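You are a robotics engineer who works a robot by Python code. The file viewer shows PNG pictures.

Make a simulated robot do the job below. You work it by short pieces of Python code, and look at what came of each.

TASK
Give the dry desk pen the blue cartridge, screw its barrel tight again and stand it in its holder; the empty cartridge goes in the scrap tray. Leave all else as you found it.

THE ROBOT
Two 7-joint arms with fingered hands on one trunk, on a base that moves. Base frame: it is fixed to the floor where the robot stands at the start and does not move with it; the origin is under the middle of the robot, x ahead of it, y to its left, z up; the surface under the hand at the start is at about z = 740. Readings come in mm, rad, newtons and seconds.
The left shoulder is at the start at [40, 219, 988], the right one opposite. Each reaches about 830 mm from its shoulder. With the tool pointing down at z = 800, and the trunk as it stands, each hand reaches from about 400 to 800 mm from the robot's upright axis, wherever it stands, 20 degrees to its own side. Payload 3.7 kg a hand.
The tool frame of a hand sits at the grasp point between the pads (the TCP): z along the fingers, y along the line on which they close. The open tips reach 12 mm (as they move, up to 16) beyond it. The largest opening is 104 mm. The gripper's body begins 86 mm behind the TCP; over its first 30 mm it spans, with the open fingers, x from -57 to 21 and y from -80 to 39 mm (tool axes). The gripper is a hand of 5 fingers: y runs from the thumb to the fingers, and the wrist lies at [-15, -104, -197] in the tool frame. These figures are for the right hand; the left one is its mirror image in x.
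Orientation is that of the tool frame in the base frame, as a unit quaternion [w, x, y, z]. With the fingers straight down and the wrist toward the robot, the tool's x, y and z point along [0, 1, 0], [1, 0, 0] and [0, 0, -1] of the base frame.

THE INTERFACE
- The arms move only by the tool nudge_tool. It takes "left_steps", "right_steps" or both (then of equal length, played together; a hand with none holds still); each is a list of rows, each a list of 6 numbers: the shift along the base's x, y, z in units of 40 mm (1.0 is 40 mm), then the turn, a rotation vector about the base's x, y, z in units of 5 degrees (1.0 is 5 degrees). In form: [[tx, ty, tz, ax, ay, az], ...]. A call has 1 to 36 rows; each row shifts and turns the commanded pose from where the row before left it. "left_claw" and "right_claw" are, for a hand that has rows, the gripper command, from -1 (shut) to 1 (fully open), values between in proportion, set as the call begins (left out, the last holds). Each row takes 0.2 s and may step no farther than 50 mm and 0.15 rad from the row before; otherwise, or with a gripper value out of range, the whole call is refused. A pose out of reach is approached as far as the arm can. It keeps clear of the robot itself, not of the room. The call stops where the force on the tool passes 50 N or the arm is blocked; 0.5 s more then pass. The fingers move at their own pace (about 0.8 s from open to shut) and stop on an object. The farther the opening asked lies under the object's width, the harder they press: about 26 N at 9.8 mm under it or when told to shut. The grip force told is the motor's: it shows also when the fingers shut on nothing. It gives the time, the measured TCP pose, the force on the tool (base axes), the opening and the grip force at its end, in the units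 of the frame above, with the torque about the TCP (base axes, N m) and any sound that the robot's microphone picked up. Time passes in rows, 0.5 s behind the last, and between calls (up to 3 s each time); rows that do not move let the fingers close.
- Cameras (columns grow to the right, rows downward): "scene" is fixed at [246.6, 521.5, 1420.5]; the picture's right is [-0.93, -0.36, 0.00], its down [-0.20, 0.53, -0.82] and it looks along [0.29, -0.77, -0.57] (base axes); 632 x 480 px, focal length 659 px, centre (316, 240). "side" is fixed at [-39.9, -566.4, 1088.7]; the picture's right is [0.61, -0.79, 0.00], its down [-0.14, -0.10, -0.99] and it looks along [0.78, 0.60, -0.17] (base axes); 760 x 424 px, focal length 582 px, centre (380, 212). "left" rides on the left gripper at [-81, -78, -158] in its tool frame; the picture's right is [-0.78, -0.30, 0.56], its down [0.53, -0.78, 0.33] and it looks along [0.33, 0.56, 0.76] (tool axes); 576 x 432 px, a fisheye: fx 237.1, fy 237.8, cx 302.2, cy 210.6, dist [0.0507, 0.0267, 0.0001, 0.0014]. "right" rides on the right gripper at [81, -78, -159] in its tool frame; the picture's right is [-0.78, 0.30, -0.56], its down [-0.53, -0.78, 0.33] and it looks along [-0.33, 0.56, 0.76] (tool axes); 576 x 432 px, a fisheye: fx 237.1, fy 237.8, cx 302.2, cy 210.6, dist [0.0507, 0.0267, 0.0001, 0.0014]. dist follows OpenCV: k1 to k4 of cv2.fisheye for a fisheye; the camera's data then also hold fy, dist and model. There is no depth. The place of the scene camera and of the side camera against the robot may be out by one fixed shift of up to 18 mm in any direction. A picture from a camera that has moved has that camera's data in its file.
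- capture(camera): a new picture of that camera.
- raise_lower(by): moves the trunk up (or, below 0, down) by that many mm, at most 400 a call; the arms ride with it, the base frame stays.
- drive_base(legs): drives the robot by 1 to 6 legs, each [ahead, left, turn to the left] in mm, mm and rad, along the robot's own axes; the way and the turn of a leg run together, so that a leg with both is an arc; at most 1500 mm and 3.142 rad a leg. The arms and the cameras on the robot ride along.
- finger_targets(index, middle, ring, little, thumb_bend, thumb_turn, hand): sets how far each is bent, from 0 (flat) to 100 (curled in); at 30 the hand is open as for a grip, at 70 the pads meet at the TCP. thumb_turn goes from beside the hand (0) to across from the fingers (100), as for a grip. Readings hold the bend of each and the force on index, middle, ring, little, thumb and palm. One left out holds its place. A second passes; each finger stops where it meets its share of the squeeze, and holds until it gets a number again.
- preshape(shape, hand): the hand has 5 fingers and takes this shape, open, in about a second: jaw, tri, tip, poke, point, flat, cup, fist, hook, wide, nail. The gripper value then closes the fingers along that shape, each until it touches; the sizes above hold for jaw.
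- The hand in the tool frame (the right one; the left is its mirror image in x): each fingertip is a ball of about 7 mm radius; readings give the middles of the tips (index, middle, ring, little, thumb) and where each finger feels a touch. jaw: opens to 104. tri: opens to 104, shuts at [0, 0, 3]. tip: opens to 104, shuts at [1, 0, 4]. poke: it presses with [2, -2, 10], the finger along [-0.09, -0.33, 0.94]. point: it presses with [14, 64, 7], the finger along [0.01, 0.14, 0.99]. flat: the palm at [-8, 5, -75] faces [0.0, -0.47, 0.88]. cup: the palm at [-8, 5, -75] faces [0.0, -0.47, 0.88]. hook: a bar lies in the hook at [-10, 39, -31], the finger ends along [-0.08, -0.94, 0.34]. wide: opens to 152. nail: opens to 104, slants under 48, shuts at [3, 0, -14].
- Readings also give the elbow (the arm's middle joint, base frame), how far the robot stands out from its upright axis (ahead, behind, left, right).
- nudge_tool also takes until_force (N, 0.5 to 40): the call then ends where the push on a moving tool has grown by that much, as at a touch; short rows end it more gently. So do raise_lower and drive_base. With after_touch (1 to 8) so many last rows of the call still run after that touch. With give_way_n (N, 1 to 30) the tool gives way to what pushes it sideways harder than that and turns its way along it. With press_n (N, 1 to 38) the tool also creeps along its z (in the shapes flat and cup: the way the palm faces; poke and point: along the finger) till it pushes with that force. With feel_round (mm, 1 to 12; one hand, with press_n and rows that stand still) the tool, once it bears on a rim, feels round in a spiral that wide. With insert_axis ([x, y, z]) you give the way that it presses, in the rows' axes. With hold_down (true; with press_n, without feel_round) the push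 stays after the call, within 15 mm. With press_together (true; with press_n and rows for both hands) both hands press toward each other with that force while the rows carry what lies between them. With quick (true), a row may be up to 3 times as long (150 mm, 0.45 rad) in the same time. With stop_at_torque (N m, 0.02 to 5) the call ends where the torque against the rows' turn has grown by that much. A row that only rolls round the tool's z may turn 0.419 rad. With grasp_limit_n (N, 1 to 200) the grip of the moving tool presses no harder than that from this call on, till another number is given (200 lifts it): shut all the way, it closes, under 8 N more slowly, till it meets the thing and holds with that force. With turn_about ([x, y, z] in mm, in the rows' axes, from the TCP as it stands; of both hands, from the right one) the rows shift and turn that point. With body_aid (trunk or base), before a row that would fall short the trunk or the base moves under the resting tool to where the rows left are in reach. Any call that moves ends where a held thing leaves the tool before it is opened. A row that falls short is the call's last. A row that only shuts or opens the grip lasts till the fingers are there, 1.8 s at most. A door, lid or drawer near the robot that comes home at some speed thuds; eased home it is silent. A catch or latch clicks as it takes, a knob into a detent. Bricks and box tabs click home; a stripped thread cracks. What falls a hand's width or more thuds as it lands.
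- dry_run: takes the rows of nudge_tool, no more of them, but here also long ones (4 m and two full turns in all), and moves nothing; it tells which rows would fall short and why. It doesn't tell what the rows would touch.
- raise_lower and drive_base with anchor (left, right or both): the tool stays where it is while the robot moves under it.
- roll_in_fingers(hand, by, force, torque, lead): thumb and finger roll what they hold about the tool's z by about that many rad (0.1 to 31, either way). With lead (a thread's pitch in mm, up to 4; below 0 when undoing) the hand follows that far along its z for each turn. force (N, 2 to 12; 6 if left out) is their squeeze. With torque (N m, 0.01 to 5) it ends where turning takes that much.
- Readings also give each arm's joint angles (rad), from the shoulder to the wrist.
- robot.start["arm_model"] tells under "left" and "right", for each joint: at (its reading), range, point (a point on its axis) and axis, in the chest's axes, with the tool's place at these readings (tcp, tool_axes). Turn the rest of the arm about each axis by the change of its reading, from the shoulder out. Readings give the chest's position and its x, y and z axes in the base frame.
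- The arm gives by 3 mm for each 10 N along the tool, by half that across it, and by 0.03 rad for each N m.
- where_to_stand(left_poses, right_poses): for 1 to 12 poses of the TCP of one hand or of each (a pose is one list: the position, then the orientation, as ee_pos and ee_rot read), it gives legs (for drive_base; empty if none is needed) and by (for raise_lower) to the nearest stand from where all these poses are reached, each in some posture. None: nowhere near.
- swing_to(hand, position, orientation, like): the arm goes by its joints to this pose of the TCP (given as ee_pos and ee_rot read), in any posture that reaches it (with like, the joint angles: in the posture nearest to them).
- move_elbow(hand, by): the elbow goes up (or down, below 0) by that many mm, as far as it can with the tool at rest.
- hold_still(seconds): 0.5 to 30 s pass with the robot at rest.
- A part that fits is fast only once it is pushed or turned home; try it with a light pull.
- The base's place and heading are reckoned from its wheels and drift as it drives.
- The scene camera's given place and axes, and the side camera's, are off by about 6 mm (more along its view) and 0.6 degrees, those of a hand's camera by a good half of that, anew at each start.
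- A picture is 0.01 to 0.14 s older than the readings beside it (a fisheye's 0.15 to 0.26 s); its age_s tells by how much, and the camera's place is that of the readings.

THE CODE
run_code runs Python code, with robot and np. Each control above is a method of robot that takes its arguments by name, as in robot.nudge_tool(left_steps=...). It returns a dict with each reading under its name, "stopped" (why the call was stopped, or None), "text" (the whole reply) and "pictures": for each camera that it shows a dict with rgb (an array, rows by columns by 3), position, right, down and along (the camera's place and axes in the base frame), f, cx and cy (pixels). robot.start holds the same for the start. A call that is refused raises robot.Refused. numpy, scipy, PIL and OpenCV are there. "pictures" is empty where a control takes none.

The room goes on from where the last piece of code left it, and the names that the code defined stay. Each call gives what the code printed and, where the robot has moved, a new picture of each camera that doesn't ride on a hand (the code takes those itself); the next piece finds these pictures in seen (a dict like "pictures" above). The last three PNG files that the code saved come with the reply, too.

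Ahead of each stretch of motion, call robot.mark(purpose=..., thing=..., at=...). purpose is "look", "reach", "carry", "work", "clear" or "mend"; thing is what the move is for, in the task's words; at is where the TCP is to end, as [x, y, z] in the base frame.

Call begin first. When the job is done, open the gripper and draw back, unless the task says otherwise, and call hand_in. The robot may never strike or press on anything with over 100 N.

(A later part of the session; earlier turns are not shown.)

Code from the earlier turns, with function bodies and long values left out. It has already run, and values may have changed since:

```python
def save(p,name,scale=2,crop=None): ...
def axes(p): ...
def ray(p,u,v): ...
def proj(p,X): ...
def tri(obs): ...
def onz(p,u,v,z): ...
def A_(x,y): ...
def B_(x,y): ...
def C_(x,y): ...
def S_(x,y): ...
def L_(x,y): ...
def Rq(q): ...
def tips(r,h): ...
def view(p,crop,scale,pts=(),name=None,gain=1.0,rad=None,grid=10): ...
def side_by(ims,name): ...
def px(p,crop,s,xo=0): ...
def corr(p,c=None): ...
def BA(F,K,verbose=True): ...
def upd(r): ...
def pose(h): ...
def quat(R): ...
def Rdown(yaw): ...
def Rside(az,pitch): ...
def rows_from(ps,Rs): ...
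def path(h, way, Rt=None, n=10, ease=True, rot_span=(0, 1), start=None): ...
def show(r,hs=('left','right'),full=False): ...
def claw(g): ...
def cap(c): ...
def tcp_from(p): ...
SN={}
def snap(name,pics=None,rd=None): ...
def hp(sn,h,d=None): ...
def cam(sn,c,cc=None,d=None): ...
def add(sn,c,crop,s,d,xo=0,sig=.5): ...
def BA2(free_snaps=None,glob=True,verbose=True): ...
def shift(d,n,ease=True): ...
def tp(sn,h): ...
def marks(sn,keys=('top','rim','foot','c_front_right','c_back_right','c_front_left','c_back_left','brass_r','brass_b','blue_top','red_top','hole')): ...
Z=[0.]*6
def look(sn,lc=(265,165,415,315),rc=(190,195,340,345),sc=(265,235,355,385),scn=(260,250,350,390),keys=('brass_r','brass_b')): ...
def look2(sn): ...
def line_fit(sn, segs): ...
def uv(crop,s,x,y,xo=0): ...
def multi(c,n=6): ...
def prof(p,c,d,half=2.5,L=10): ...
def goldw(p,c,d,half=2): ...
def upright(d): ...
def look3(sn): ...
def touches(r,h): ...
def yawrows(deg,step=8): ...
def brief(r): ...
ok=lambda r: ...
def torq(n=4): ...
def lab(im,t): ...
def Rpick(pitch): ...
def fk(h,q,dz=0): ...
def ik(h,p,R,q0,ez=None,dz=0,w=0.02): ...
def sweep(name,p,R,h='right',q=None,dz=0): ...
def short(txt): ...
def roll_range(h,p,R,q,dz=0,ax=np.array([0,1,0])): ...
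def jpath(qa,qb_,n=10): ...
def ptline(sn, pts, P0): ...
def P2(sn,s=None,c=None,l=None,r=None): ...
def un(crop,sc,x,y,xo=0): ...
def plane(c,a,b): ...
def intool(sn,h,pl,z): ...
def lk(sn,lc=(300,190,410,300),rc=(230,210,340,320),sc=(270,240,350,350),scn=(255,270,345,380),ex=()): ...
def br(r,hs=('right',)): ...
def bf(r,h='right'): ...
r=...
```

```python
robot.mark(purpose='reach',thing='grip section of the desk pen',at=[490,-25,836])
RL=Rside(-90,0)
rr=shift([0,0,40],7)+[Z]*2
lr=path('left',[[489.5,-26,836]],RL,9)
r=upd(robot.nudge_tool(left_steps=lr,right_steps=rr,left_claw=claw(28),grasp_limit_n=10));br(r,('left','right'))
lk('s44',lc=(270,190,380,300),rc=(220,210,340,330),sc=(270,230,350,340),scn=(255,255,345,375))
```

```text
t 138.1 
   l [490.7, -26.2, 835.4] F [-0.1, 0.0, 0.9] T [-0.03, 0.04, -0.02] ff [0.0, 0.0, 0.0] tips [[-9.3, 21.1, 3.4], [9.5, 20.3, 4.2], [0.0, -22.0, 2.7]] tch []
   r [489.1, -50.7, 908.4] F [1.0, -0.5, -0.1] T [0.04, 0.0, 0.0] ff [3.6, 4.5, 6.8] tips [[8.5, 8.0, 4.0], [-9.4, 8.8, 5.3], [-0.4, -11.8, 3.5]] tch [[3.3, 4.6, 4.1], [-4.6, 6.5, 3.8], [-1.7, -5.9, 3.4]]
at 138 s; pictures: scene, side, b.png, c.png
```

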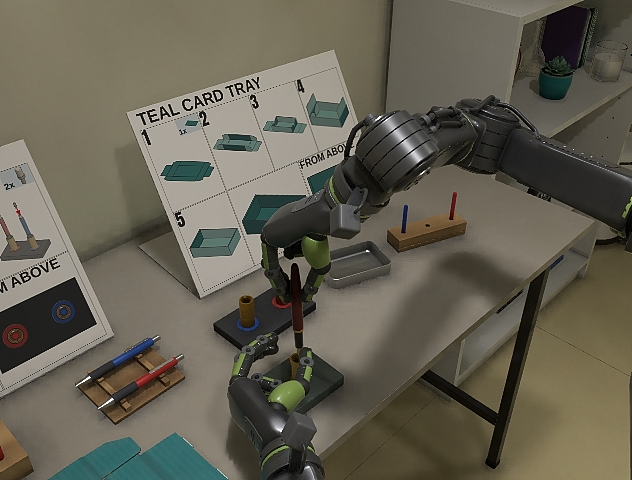

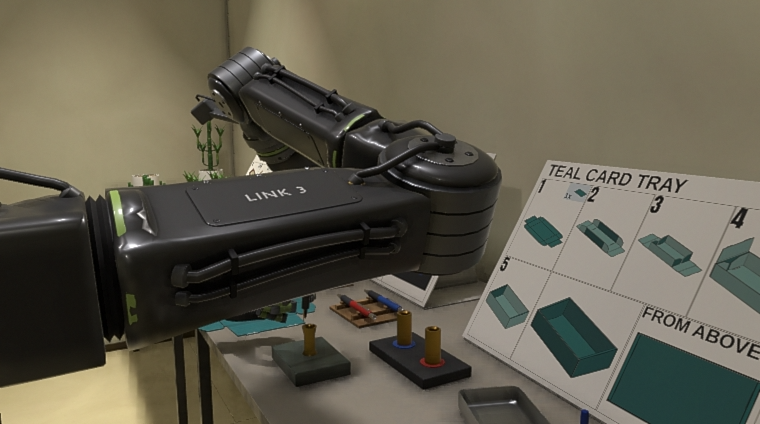

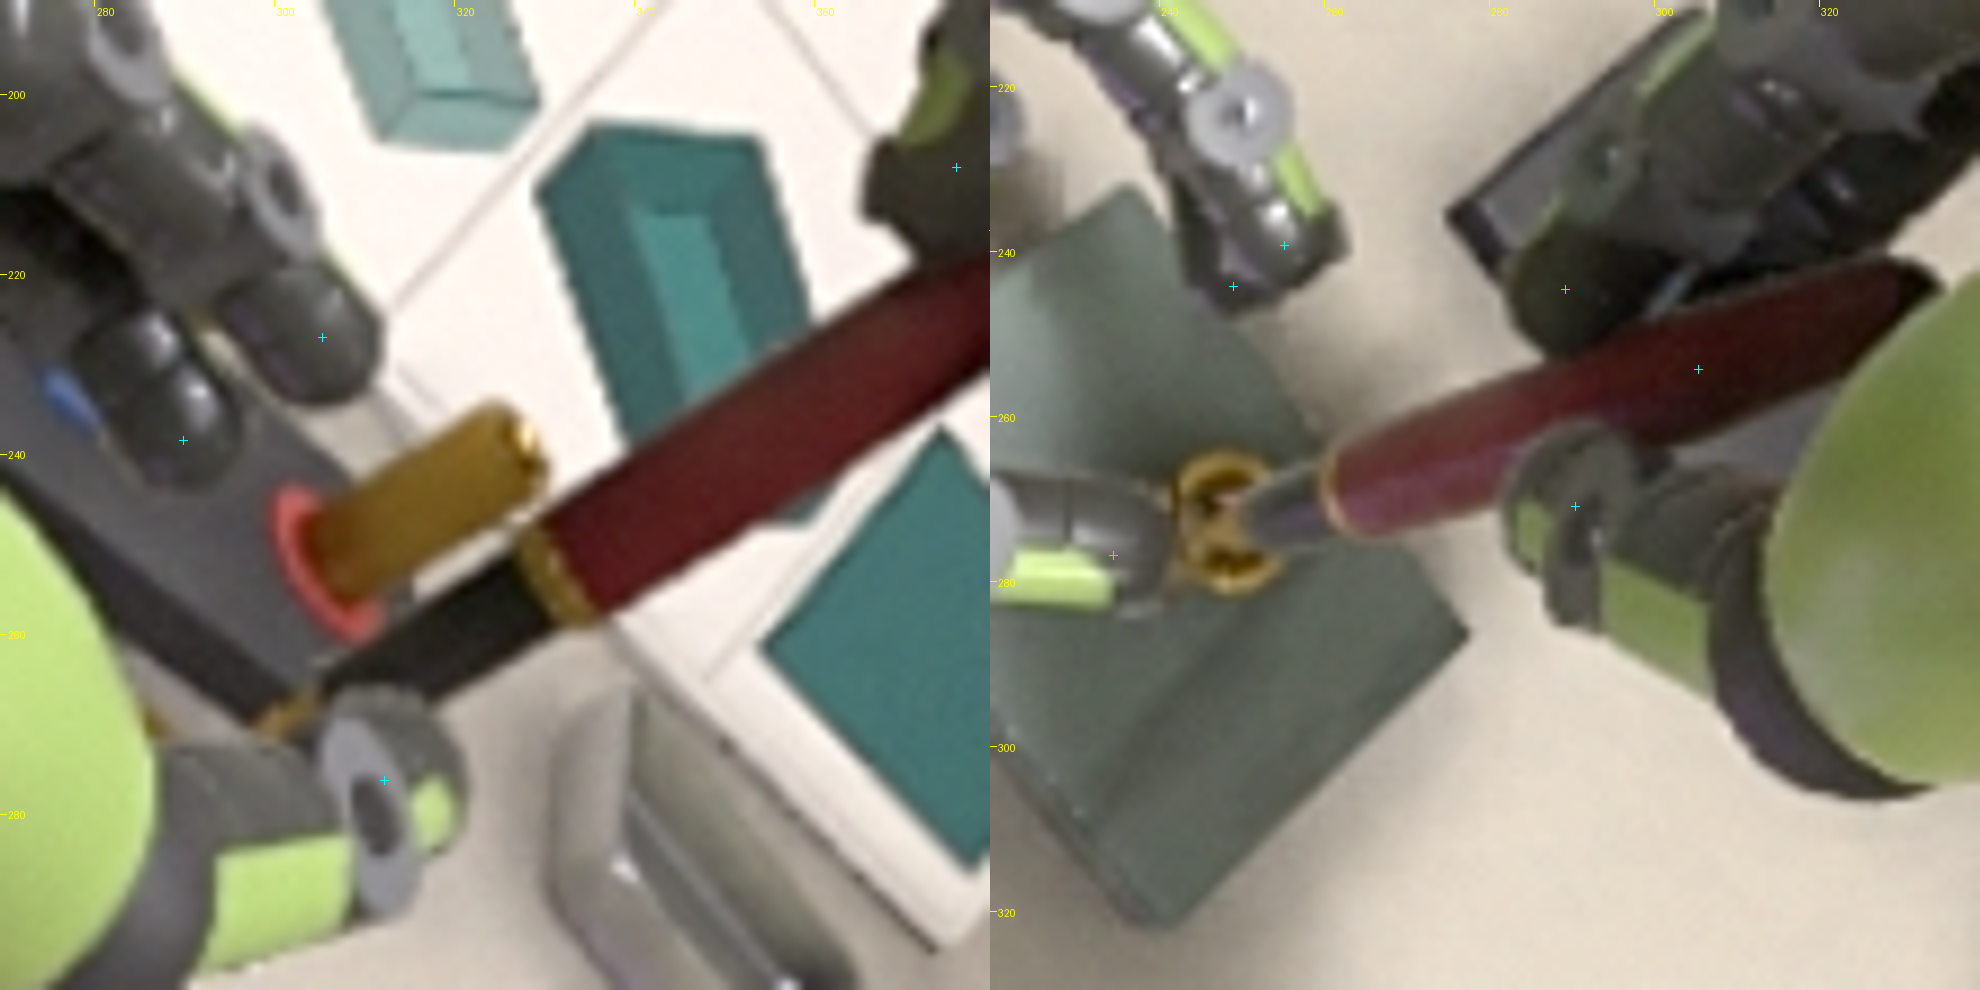

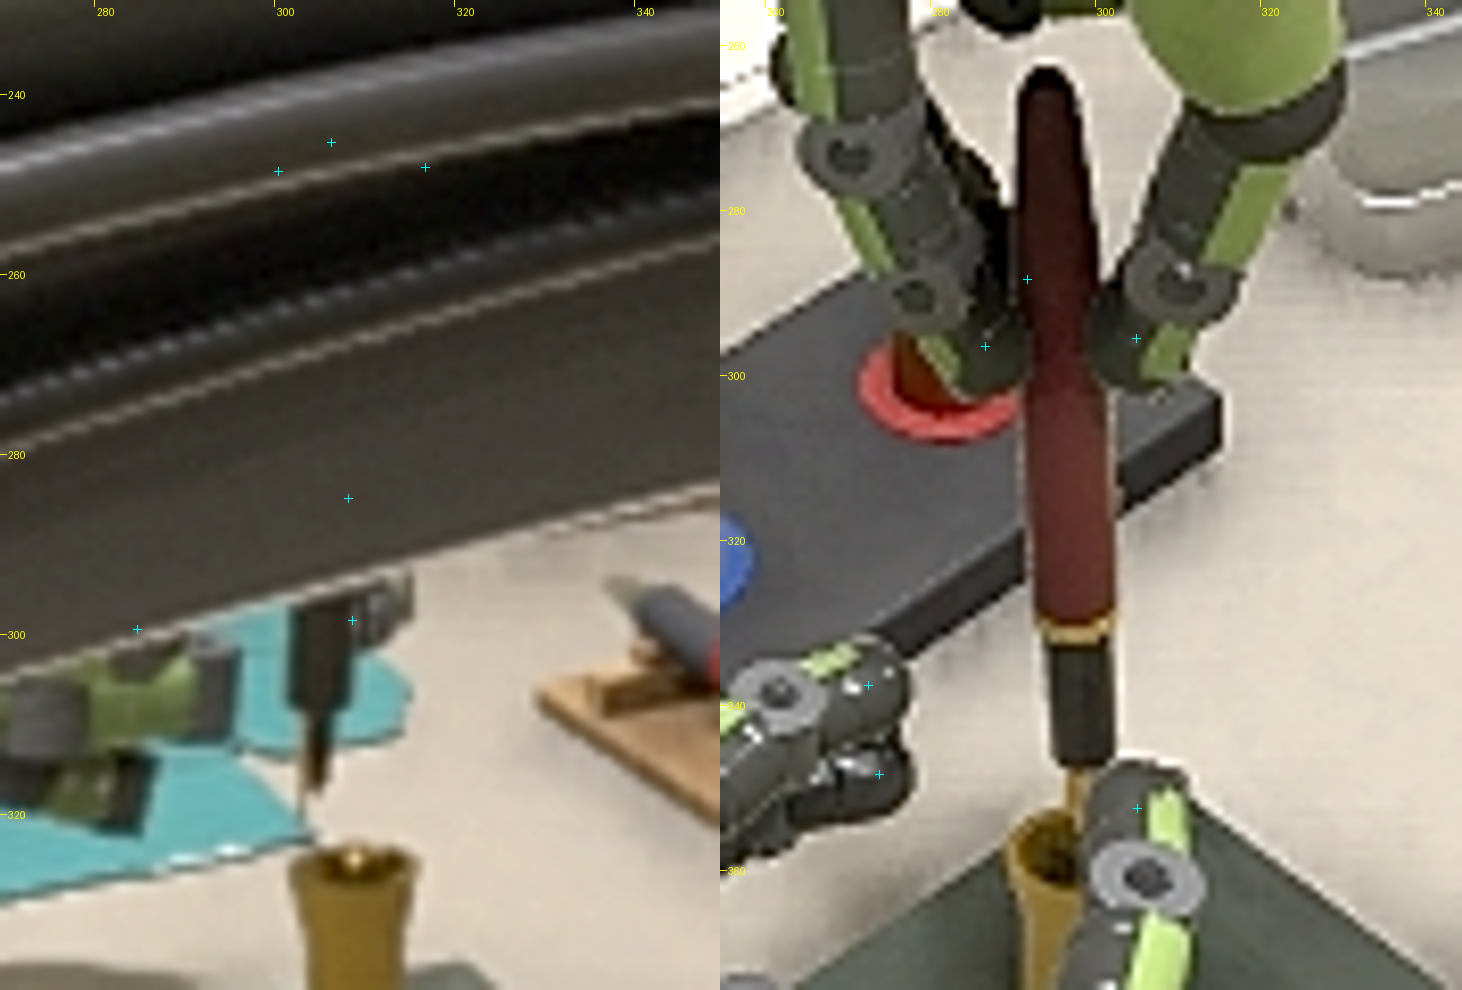

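```python
sn='s44'
L_=lambda x,y:un((270,190),9,x,y);R_=lambda x,y:un((220,210),8.25,x,y,990);S_=lambda x,y:un((270,230),9,x,y);C_=lambda x,y:un((255,255),8.25,x,y,720)
pl_=plane(cam(sn,'left'),L_(560,568),L_(985,300))
pr=plane(cam(sn,'right'),R_(1360,490),R_(1912,280))
pc=plane(cam(sn,'scene'),C_(1085,762),C_(1047,80))
ps_=plane(cam(sn,'side'),S_(320,708),S_(321,605))
def inbase(pl,z):
    A=np.array([n for n,c in pl]);b=np.array([c for n,c in pl]);x,res=np.linalg.lstsq(A[:,:2],b-A[:,2]*z,rcond=None)[:2];return x.round(1),(A[:,:2]@x+A[:,2]*z-b).round(1)
for z in(822,835,848):print(z,inbase([pl_,pr,pc,ps_],z),inbase([pc,ps_],z)[0],inbase([pl_,pr],z)[0])
print(905,inbase([pl_,pr,pc],905),inbase([pr,pc],905))
print('ring',P2(sn,c=C_(1078,623),l=L_(560,568),r=R_(1357,491)),'end',P2(sn,s=S_(320,706),c=C_(1085,755)))
print(tp(sn,'left')[[0,1,4]].round(1))
print('Li',P2(sn,c=C_(864,683),l=L_(320,342),r=R_(1288,245)),'Lt',P2(sn,c=C_(1138,810),l=L_(395,775),r=R_(1115,548)))
```

```text
822 (array([485.4, -48.9]), array([ 0.4, -0.3, -0.1,  0.1])) [485.2 -48.9] [486.5 -50.5]
835 (array([485.8, -49.1]), array([ 0.3, -0.2, -0.1,  0.1])) [485.7 -49. ] [486.7 -50.2]
848 (array([486.2, -49.2]), array([ 0.2, -0.2,  0. ,  0.1])) [486.2 -49.1] [486.8 -50. ]
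905 (array([488. , -49.4]), array([-0.3, -0. ,  0.3])) (array([488.6, -50. ]), array([-0., -0.]))
ring (array([486. , -48.6, 850.8]), [1.0, 0.6, 0.6]) end (array([485.3, -48.6, 823.1]), [0.3, 0.3])
[[511.8 -29.6 844.8]
 [511.  -30.5 826. ]
 [468.7 -28.9 835.3]]
Li (array([512.5, -30.4, 844. ]), [0.4, 0.4, 0.2]) Lt (array([468.7, -28.2, 836.5]), [0.6, 0.3, 0.6])
at 138 s; pictures: none, as the robot has not moved
```

```python
robot.mark(purpose='reach',thing='grip section of the desk pen',at=[486.5,-45.3,835.5])
r=upd(robot.nudge_tool(left_steps=shift([-4.0,-19.0,0],4),left_claw=claw(20)));br(r,('left','right'))
lk('s45',lc=(270,190,380,300),rc=(220,210,340,330),sc=(270,230,350,340),scn=(255,255,345,375))
```

```text
t 139.2 
   l [484.5, -45.9, 834.0] F [-0.3, -1.4, 0.3] T [-0.03, 0.01, -0.01] ff [0.0, 0.0, 0.0] tips [[-9.0, 16.9, 4.1], [9.4, 17.2, 3.6], [-0.3, -17.8, 2.8]] tch []
   r [489.0, -50.8, 908.4] F [0.3, 0.7, -0.7] T [0.0, 0.01, 0.0] ff [3.5, 4.6, 6.8] tips [[8.5, 8.0, 4.0], [-9.4, 8.8, 5.3], [-0.4, -11.8, 3.5]] tch [[3.4, 4.2, 4.1], [-4.8, 6.3, 4.1], [-1.2, -5.3, 2.2]]
at 139 s; pictures: scene, side, b.png, c.png
```

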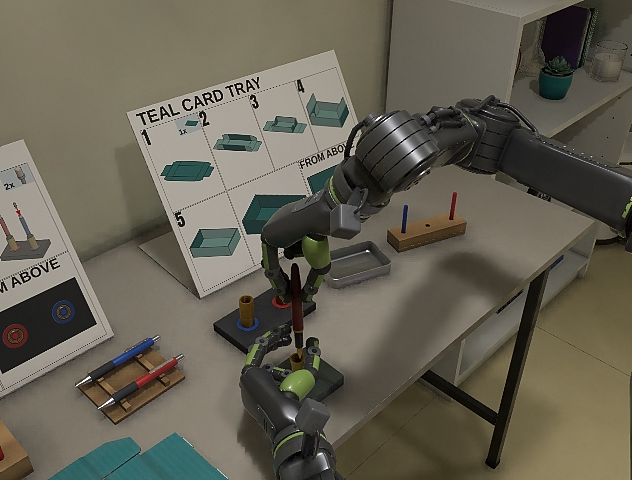

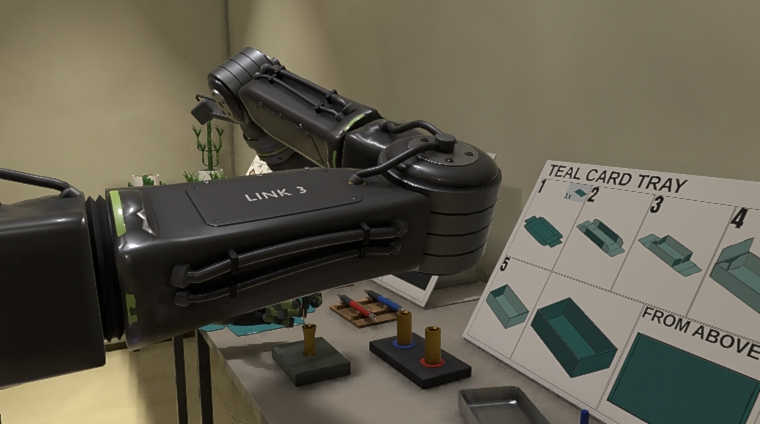

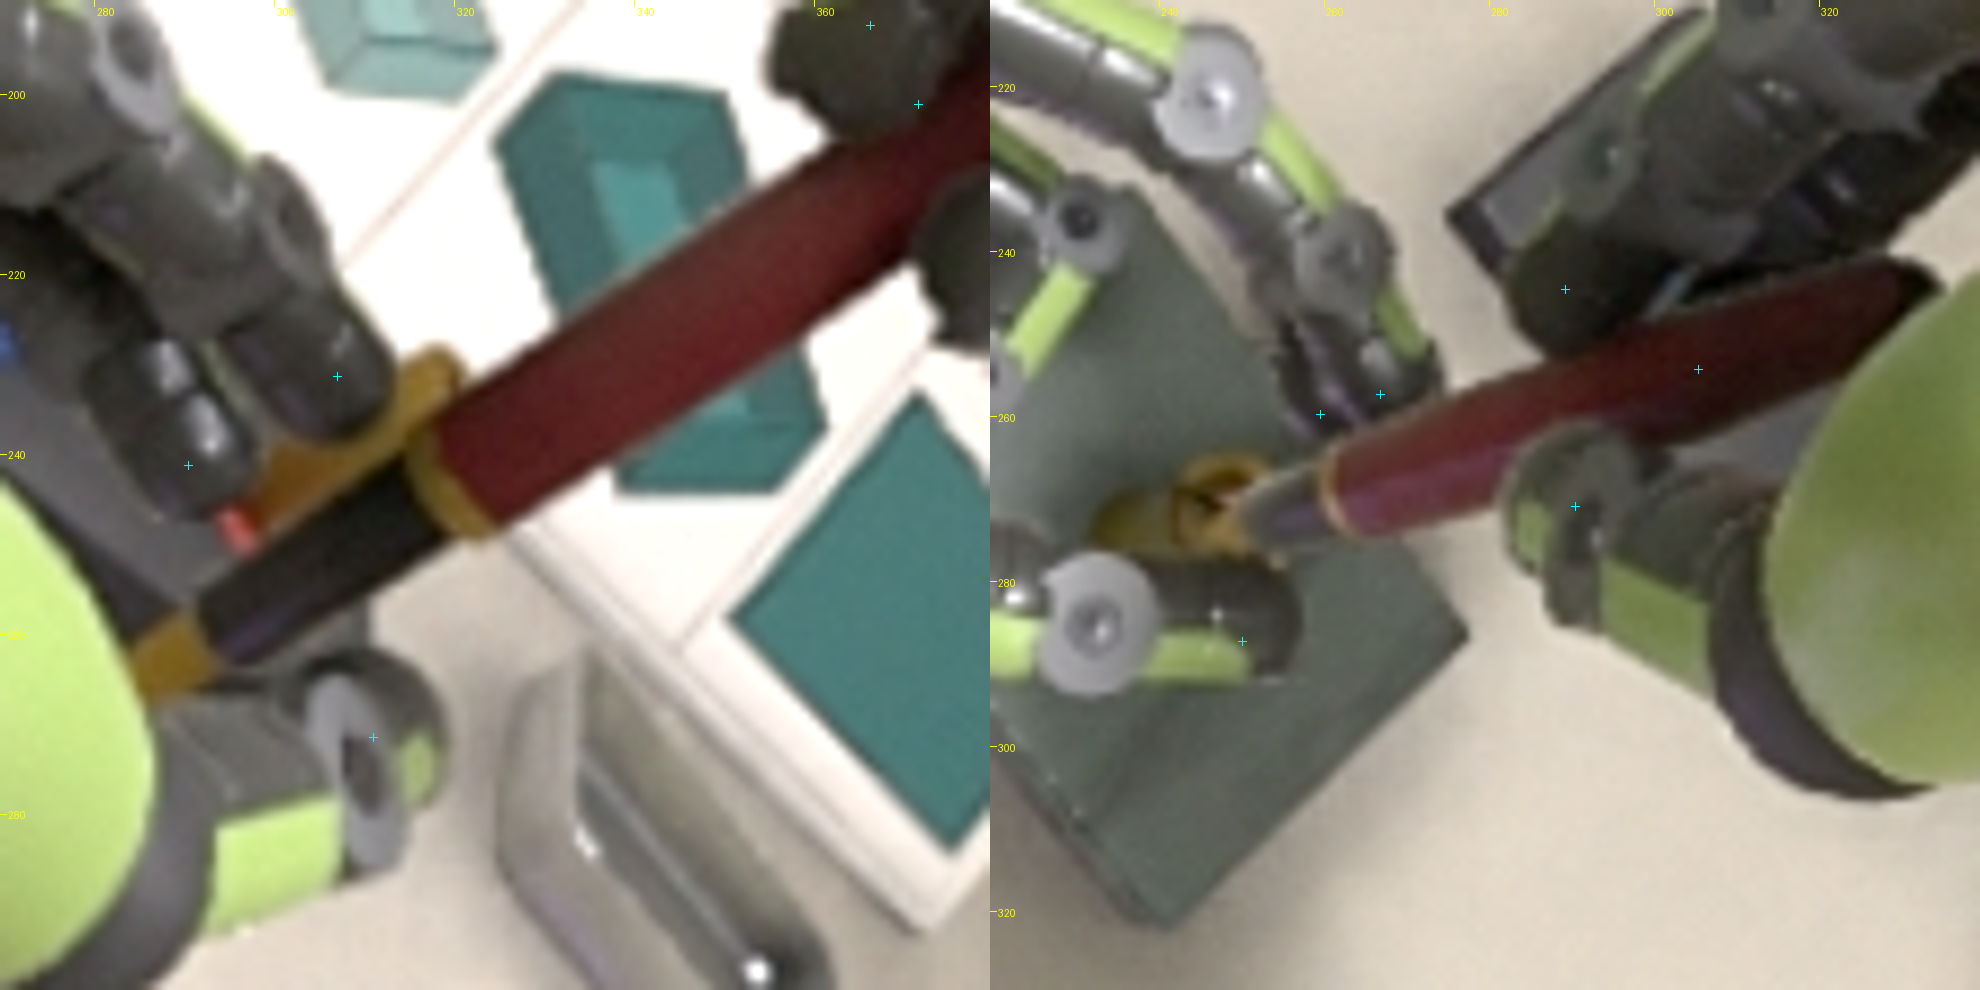

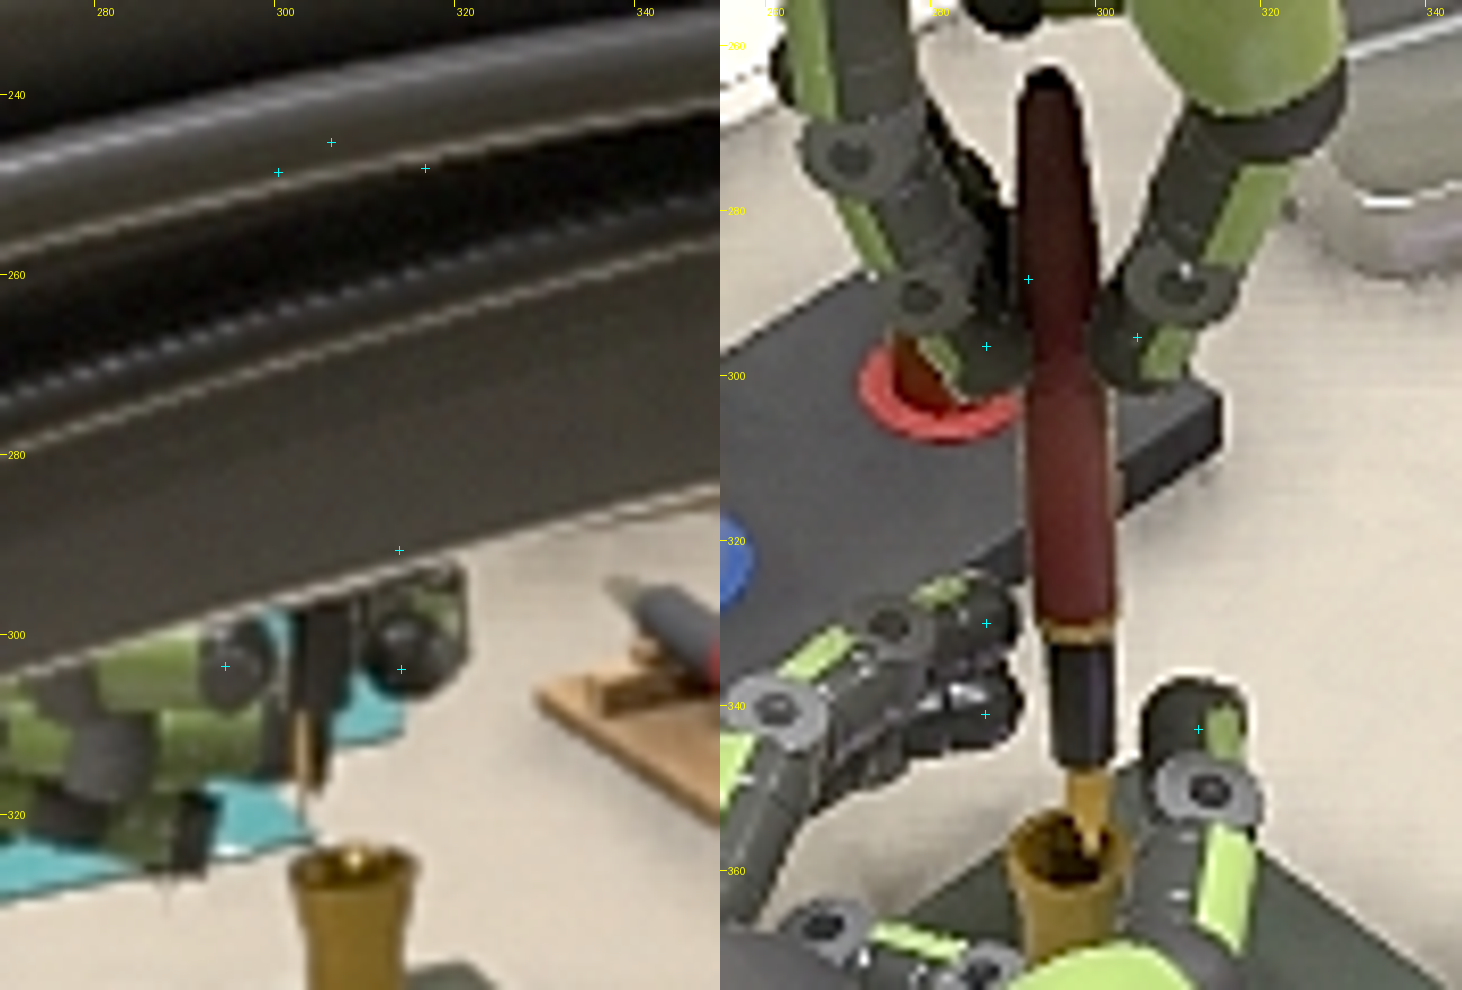

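```python
robot.mark(purpose='reach',thing='grip section of the desk pen',at=[485.5,-45.8,835])
r=upd(robot.nudge_tool(left_steps=[Z],left_claw=-1,grasp_limit_n=7));br(r,('left','right'))
TT=[]
for i in range(3):
    r=upd(robot.hold_still(seconds=0.5));br(r,('left','right'));TT.append([x for x in touches(r,'left') if x])
print(np.mean(TT,0).round(1))
lk('s46',lc=(270,190,380,300),rc=(220,210,340,330),sc=(280,280,335,340),scn=(255,255,345,375))
```

```text
t 140.5 
   l [484.7, -45.6, 834.2] F [0.22, 0.03, 0.04] T [0.01, 0.02, -0.03] ff [4.7, 3.2, 7.6] tips [[-7.7, 9.7, 3.7], [8.2, 9.5, 4.6], [-0.8, -12.5, 2.4]] tch [[-9.0, 4.8, 3.9], [9.3, 4.6, 3.0], [0.5, -6.6, 4.1]]
   r [489.0, -50.7, 908.4] F [-0.53, 0.04, -0.18] T [0.02, 0.01, -0.01] ff [3.5, 4.4, 7.0] tips [[8.5, 8.0, 4.0], [-9.4, 8.8, 5.3], [-0.4, -11.8, 3.5]] tch [[3.5, 5.2, 4.0], [-5.0, 5.5, 4.5], [-1.2, -6.5, 2.8]]
t 141.0 
   l [484.7, -45.7, 834.1] F [0.59, -0.07, -0.12] T [0.02, 0.04, -0.01] ff [4.6, 3.3, 7.5] tips [[-8.9, 9.6, 4.8], [8.2, 9.5, 4.6], [-0.8, -12.5, 2.4]] tch [[-9.5, 4.9, 3.8], [7.6, 4.5, 3.2], [-0.3, -7.5, 4.1]]
   r [489.0, -50.7, 908.3] F [-0.48, -0.43, -0.33] T [-0.02, -0.03, 0.01] ff [3.4, 4.4, 7.0] tips [[8.5, 8.0, 4.0], [-9.4, 8.8, 5.3], [-0.4, -11.8, 3.5]] tch [[4.0, 5.4, 4.0], [-5.4, 6.1, 3.9], [-0.6, -6.7, 3.1]]
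t 141.5 
   l [484.7, -45.7, 834.2] F [0.03, -0.14, 0.01] T [-0.02, -0.01, 0.0] ff [4.5, 3.4, 7.4] tips [[-8.9, 9.6, 4.8], [8.2, 9.5, 4.6], [-0.8, -12.5, 2.4]] tch [[-9.5, 4.3, 4.1], [8.1, 4.5, 3.8], [0.0, -6.9, 4.2]]
   r [489.0, -50.7, 908.3] F [-0.37, 0.41, -0.03] T [-0.01, 0.04, -0.01] ff [3.4, 4.5, 7.1] tips [[8.5, 8.0, 4.0], [-9.4, 8.8, 5.3], [-0.4, -11.8, 3.5]] tch [[4.0, 5.6, 4.5], [-5.2, 6.7, 4.4], [-1.5, -5.5, 3.1]]
t 142.0 
   l [484.7, -45.7, 834.2] F [0.28, 0.0, 0.26] T [0.02, 0.0, 0.0] ff [4.6, 3.4, 7.5] tips [[-8.9, 9.6, 4.8], [8.2, 9.5, 4.6], [-0.8, -12.5, 2.4]] tch [[-8.6, 4.8, 4.2], [7.6, 4.3, 4.3], [-0.3, -7.2, 3.7]]
   r [489.0, -50.7, 908.4] F [-0.24, -0.27, -0.09] T [-0.05, -0.02, 0.01] ff [3.5, 5.1, 7.6] tips [[10.0, 7.5, 4.6], [-9.4, 8.8, 5.3], [0.9, -11.2, 3.1]] tch [[5.4, 4.3, 3.9], [-4.8, 6.1, 3.9], [-0.9, -6.2, 2.9]]
[[-9.2  4.7  4. ]
 [ 7.8  4.4  3.8]
 [-0.2 -7.2  4. ]]
at 142 s; pictures: scene, side, b.png, c.png
```

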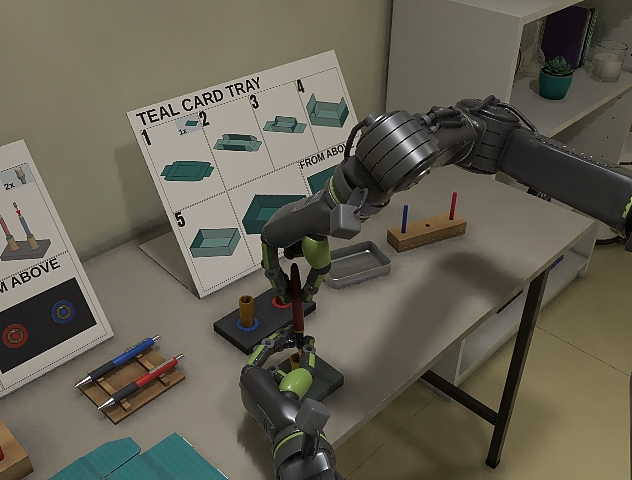

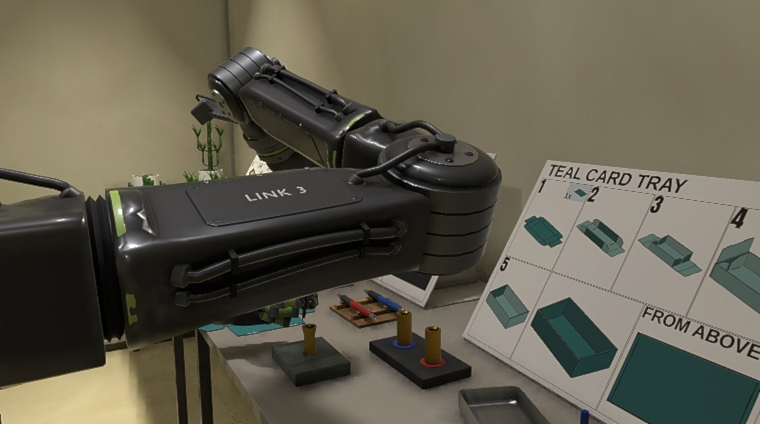

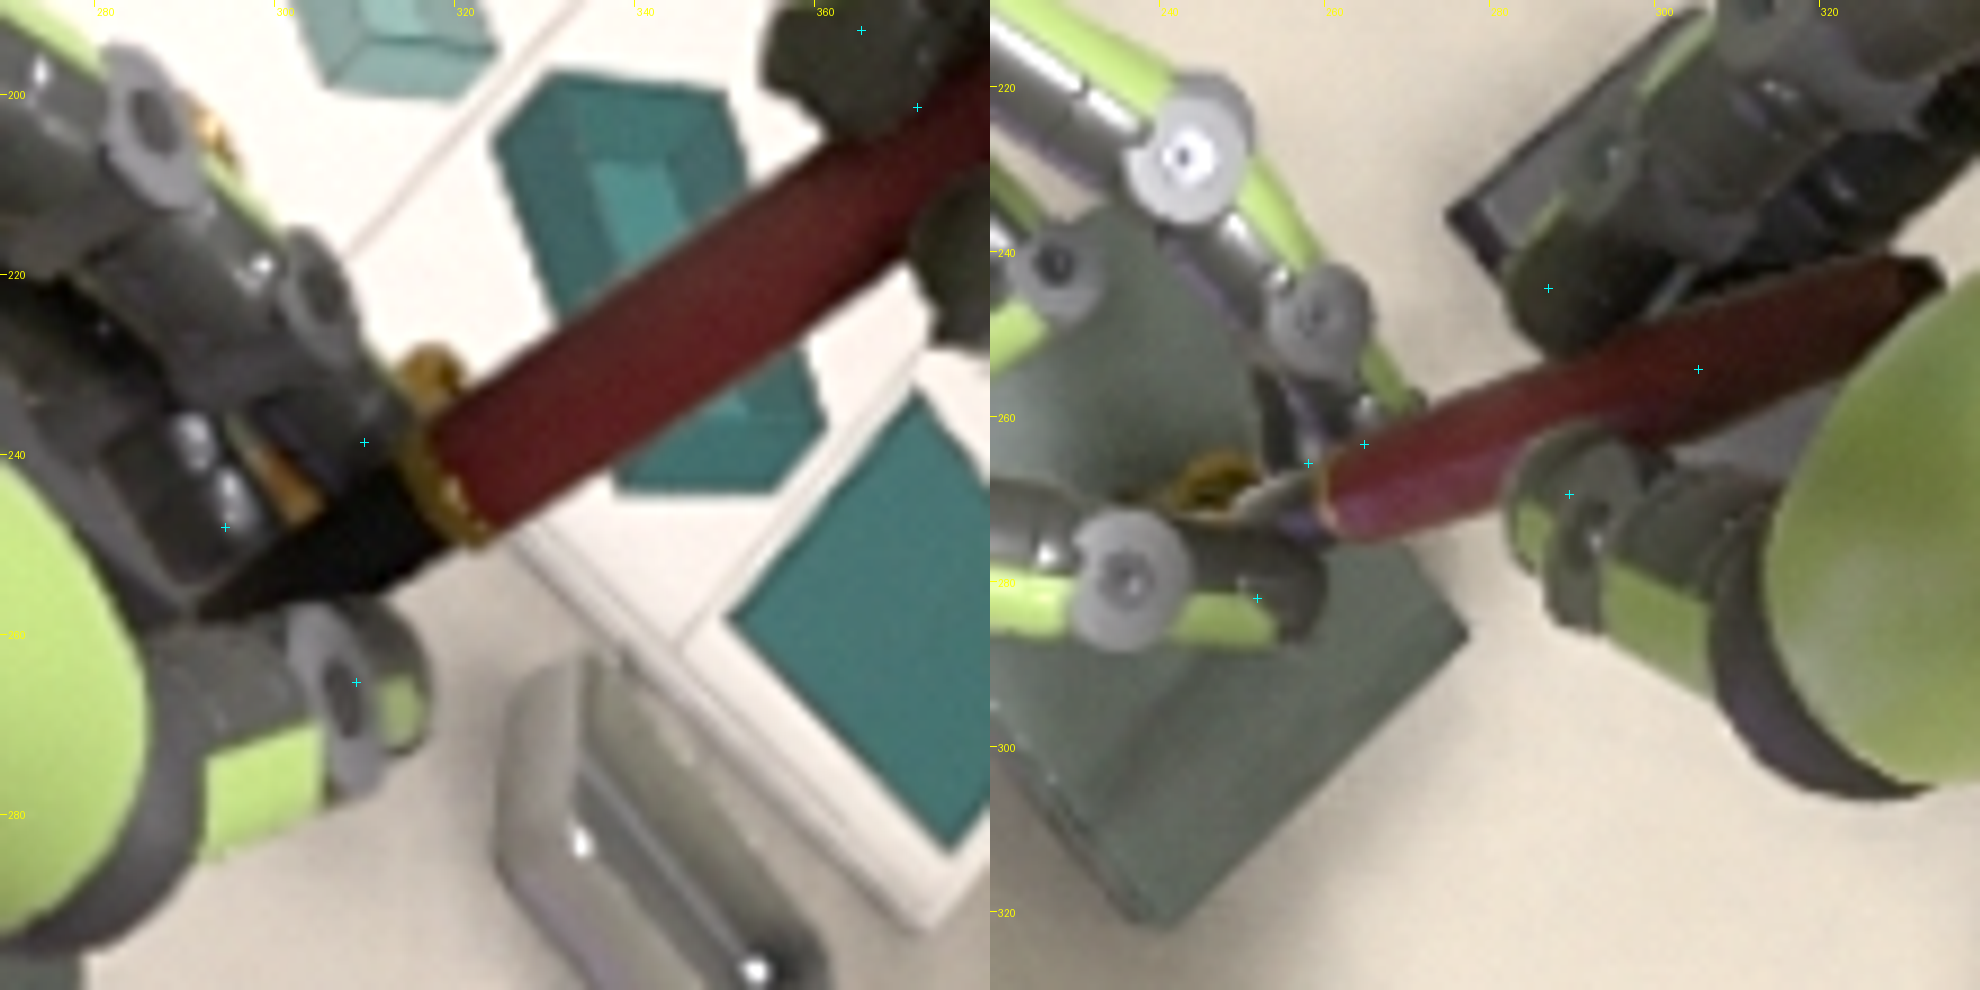

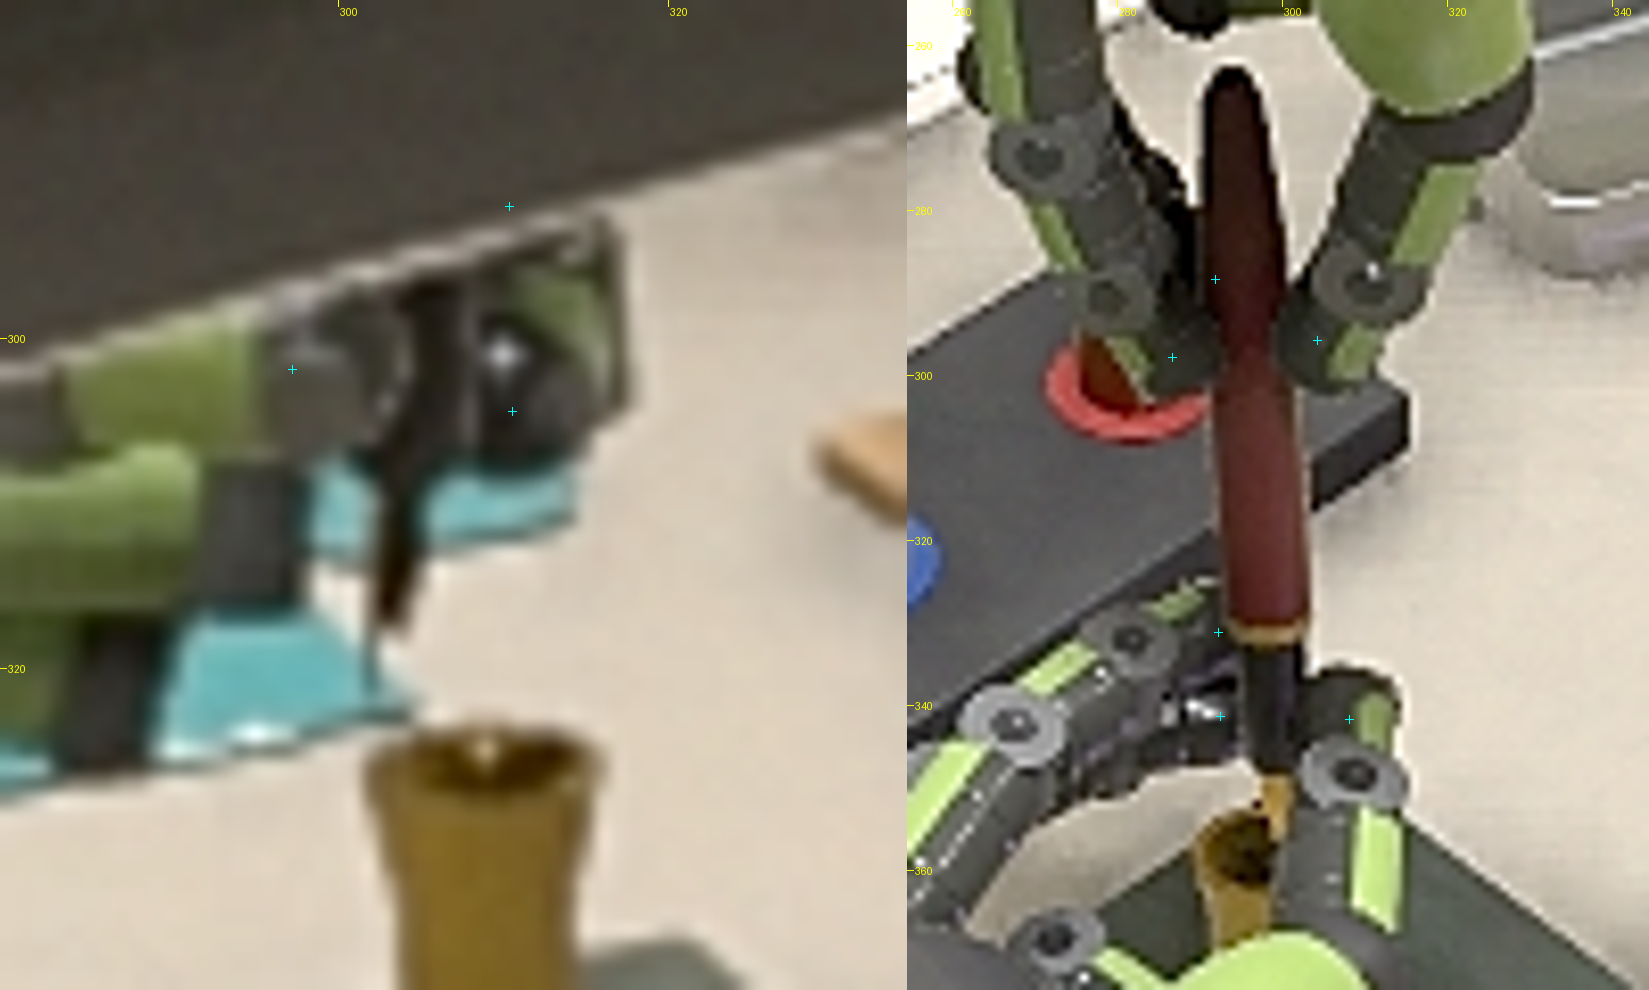

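```python
robot.mark(purpose='work',thing='barrel of the desk pen',at=[489,-51,908])
UAX=np.array([0.035,-0.006,1]);UAX/=np.linalg.norm(UAX)
def twist(deg,step=8.4,ax=None):
    ax=UAX if ax is None else ax
    n=int(np.ceil(abs(deg)/step));return [[0,0,0]+list(map(float,ax*deg/n/5))]*n
def about(h='right',c=(-0.4,0,4)): return list(map(float,pose(h)[1].apply(c)))
def drift(r):
    T=np.array(r['right_fingertips']);tl=[x for x in touches(r,'left') if x]
    return abs(T[0,1]-T[1,1]),(abs(np.mean([x[2] for x in tl])-3.8) if len(tl)>=2 else 9)
PIC=[]
rows=[Z,Z]+twist(25)
r=upd(robot.nudge_tool(left_steps=[Z]*len(rows),right_steps=rows,left_claw=-1,right_claw=-1,grasp_limit_n=22));br(r,('left','right'));PIC.append(cap('side'))
a,b=drift(r)
if a<5 and b<1.5:
    rows=twist(25)
    r=upd(robot.nudge_tool(right_steps=rows));br(r,('left','right'));PIC.append(cap('side'))
r=upd(robot.nudge_tool(left_steps=[Z],right_steps=[Z],grasp_limit_n=10));br(r,('left','right'))
lk('s47',lc=(270,190,380,300),rc=(220,210,340,330),sc=(280,280,335,340),scn=(255,255,345,375))
side_by([view(p_,(285,290,325,335),14,gain=1.6) for p_ in [SN['s46']['pics']['side']]+PIC+[SN['s47']['pics']['side']]],'a.png')
```

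```text
t 143.5 
   l [484.9, -45.7, 834.1] F [1.7, 0.0, -0.9] T [0.01, 0.08, 0.05] ff [13.7, 9.8, 22.2] tips [[-10.4, 9.5, 4.0], [7.4, 6.7, 2.6], [-1.1, -12.3, 3.2]] tch [[-9.8, 4.8, 3.9], [7.0, 2.9, 2.8], [-0.3, -7.0, 4.3]]
   r [489.9, -50.7, 908.3] F [-0.4, -0.4, 0.2] T [-0.02, 0.02, -0.02] ff [9.3, 12.0, 16.9] tips [[10.0, 7.5, 4.6], [-9.1, 7.3, 4.2], [2.0, -10.4, 3.1]] tch [[6.3, 3.9, 3.6], [-6.1, 4.3, 4.8], [0.1, -6.3, 3.3]]
t 144.6 
   l [485.3, -44.9, 836.2] F [2.6, 0.2, -0.6] T [-0.03, 0.07, 0.06] ff [14.8, 7.7, 21.1] tips [[-10.4, 9.5, 4.0], [10.5, 6.9, 3.1], [-1.1, -12.3, 3.2]] tch [[-10.4, 5.6, 3.2], [10.2, 1.5, 2.5], [-0.6, -7.3, 3.1]]
   r [489.8, -52.8, 909.5] F [-2.9, -0.3, -0.5] T [0.0, 0.14, -0.06] ff [13.7, 12.4, 15.3] tips [[7.0, 5.3, 3.5], [-14.5, 4.1, 2.8], [3.9, -5.0, 0.8]] tch [[3.1, 2.4, 3.6], [-10.2, 3.2, 1.3], [-1.9, -5.6, 10.0]]
t 145.3 
   l [486.8, -44.8, 835.9] F [2.11, 0.23, 0.44] T [-0.01, 0.11, 0.0] ff [7.9, 4.9, 13.0] tips [[-8.5, 9.3, 5.2], [8.7, 8.3, 4.7], [-1.4, -10.7, 3.6]] tch [[-8.8, 4.8, 3.1], [8.5, 3.1, 2.0], [0.4, -6.3, 2.2]]
   r [490.6, -52.3, 909.5] F [-1.6, -0.39, -0.77] T [-0.03, 0.01, 0.0] ff [11.1, 15.8, 11.8] tips [[8.3, 4.7, 3.1], [-8.9, 6.3, 4.3], [5.7, -6.3, 2.8]] tch [[4.6, 3.0, 4.0], [-6.2, 2.5, 6.0], [1.9, -7.1, 7.5]]
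at 145 s; pictures: scene, side, b.png, c.png
```

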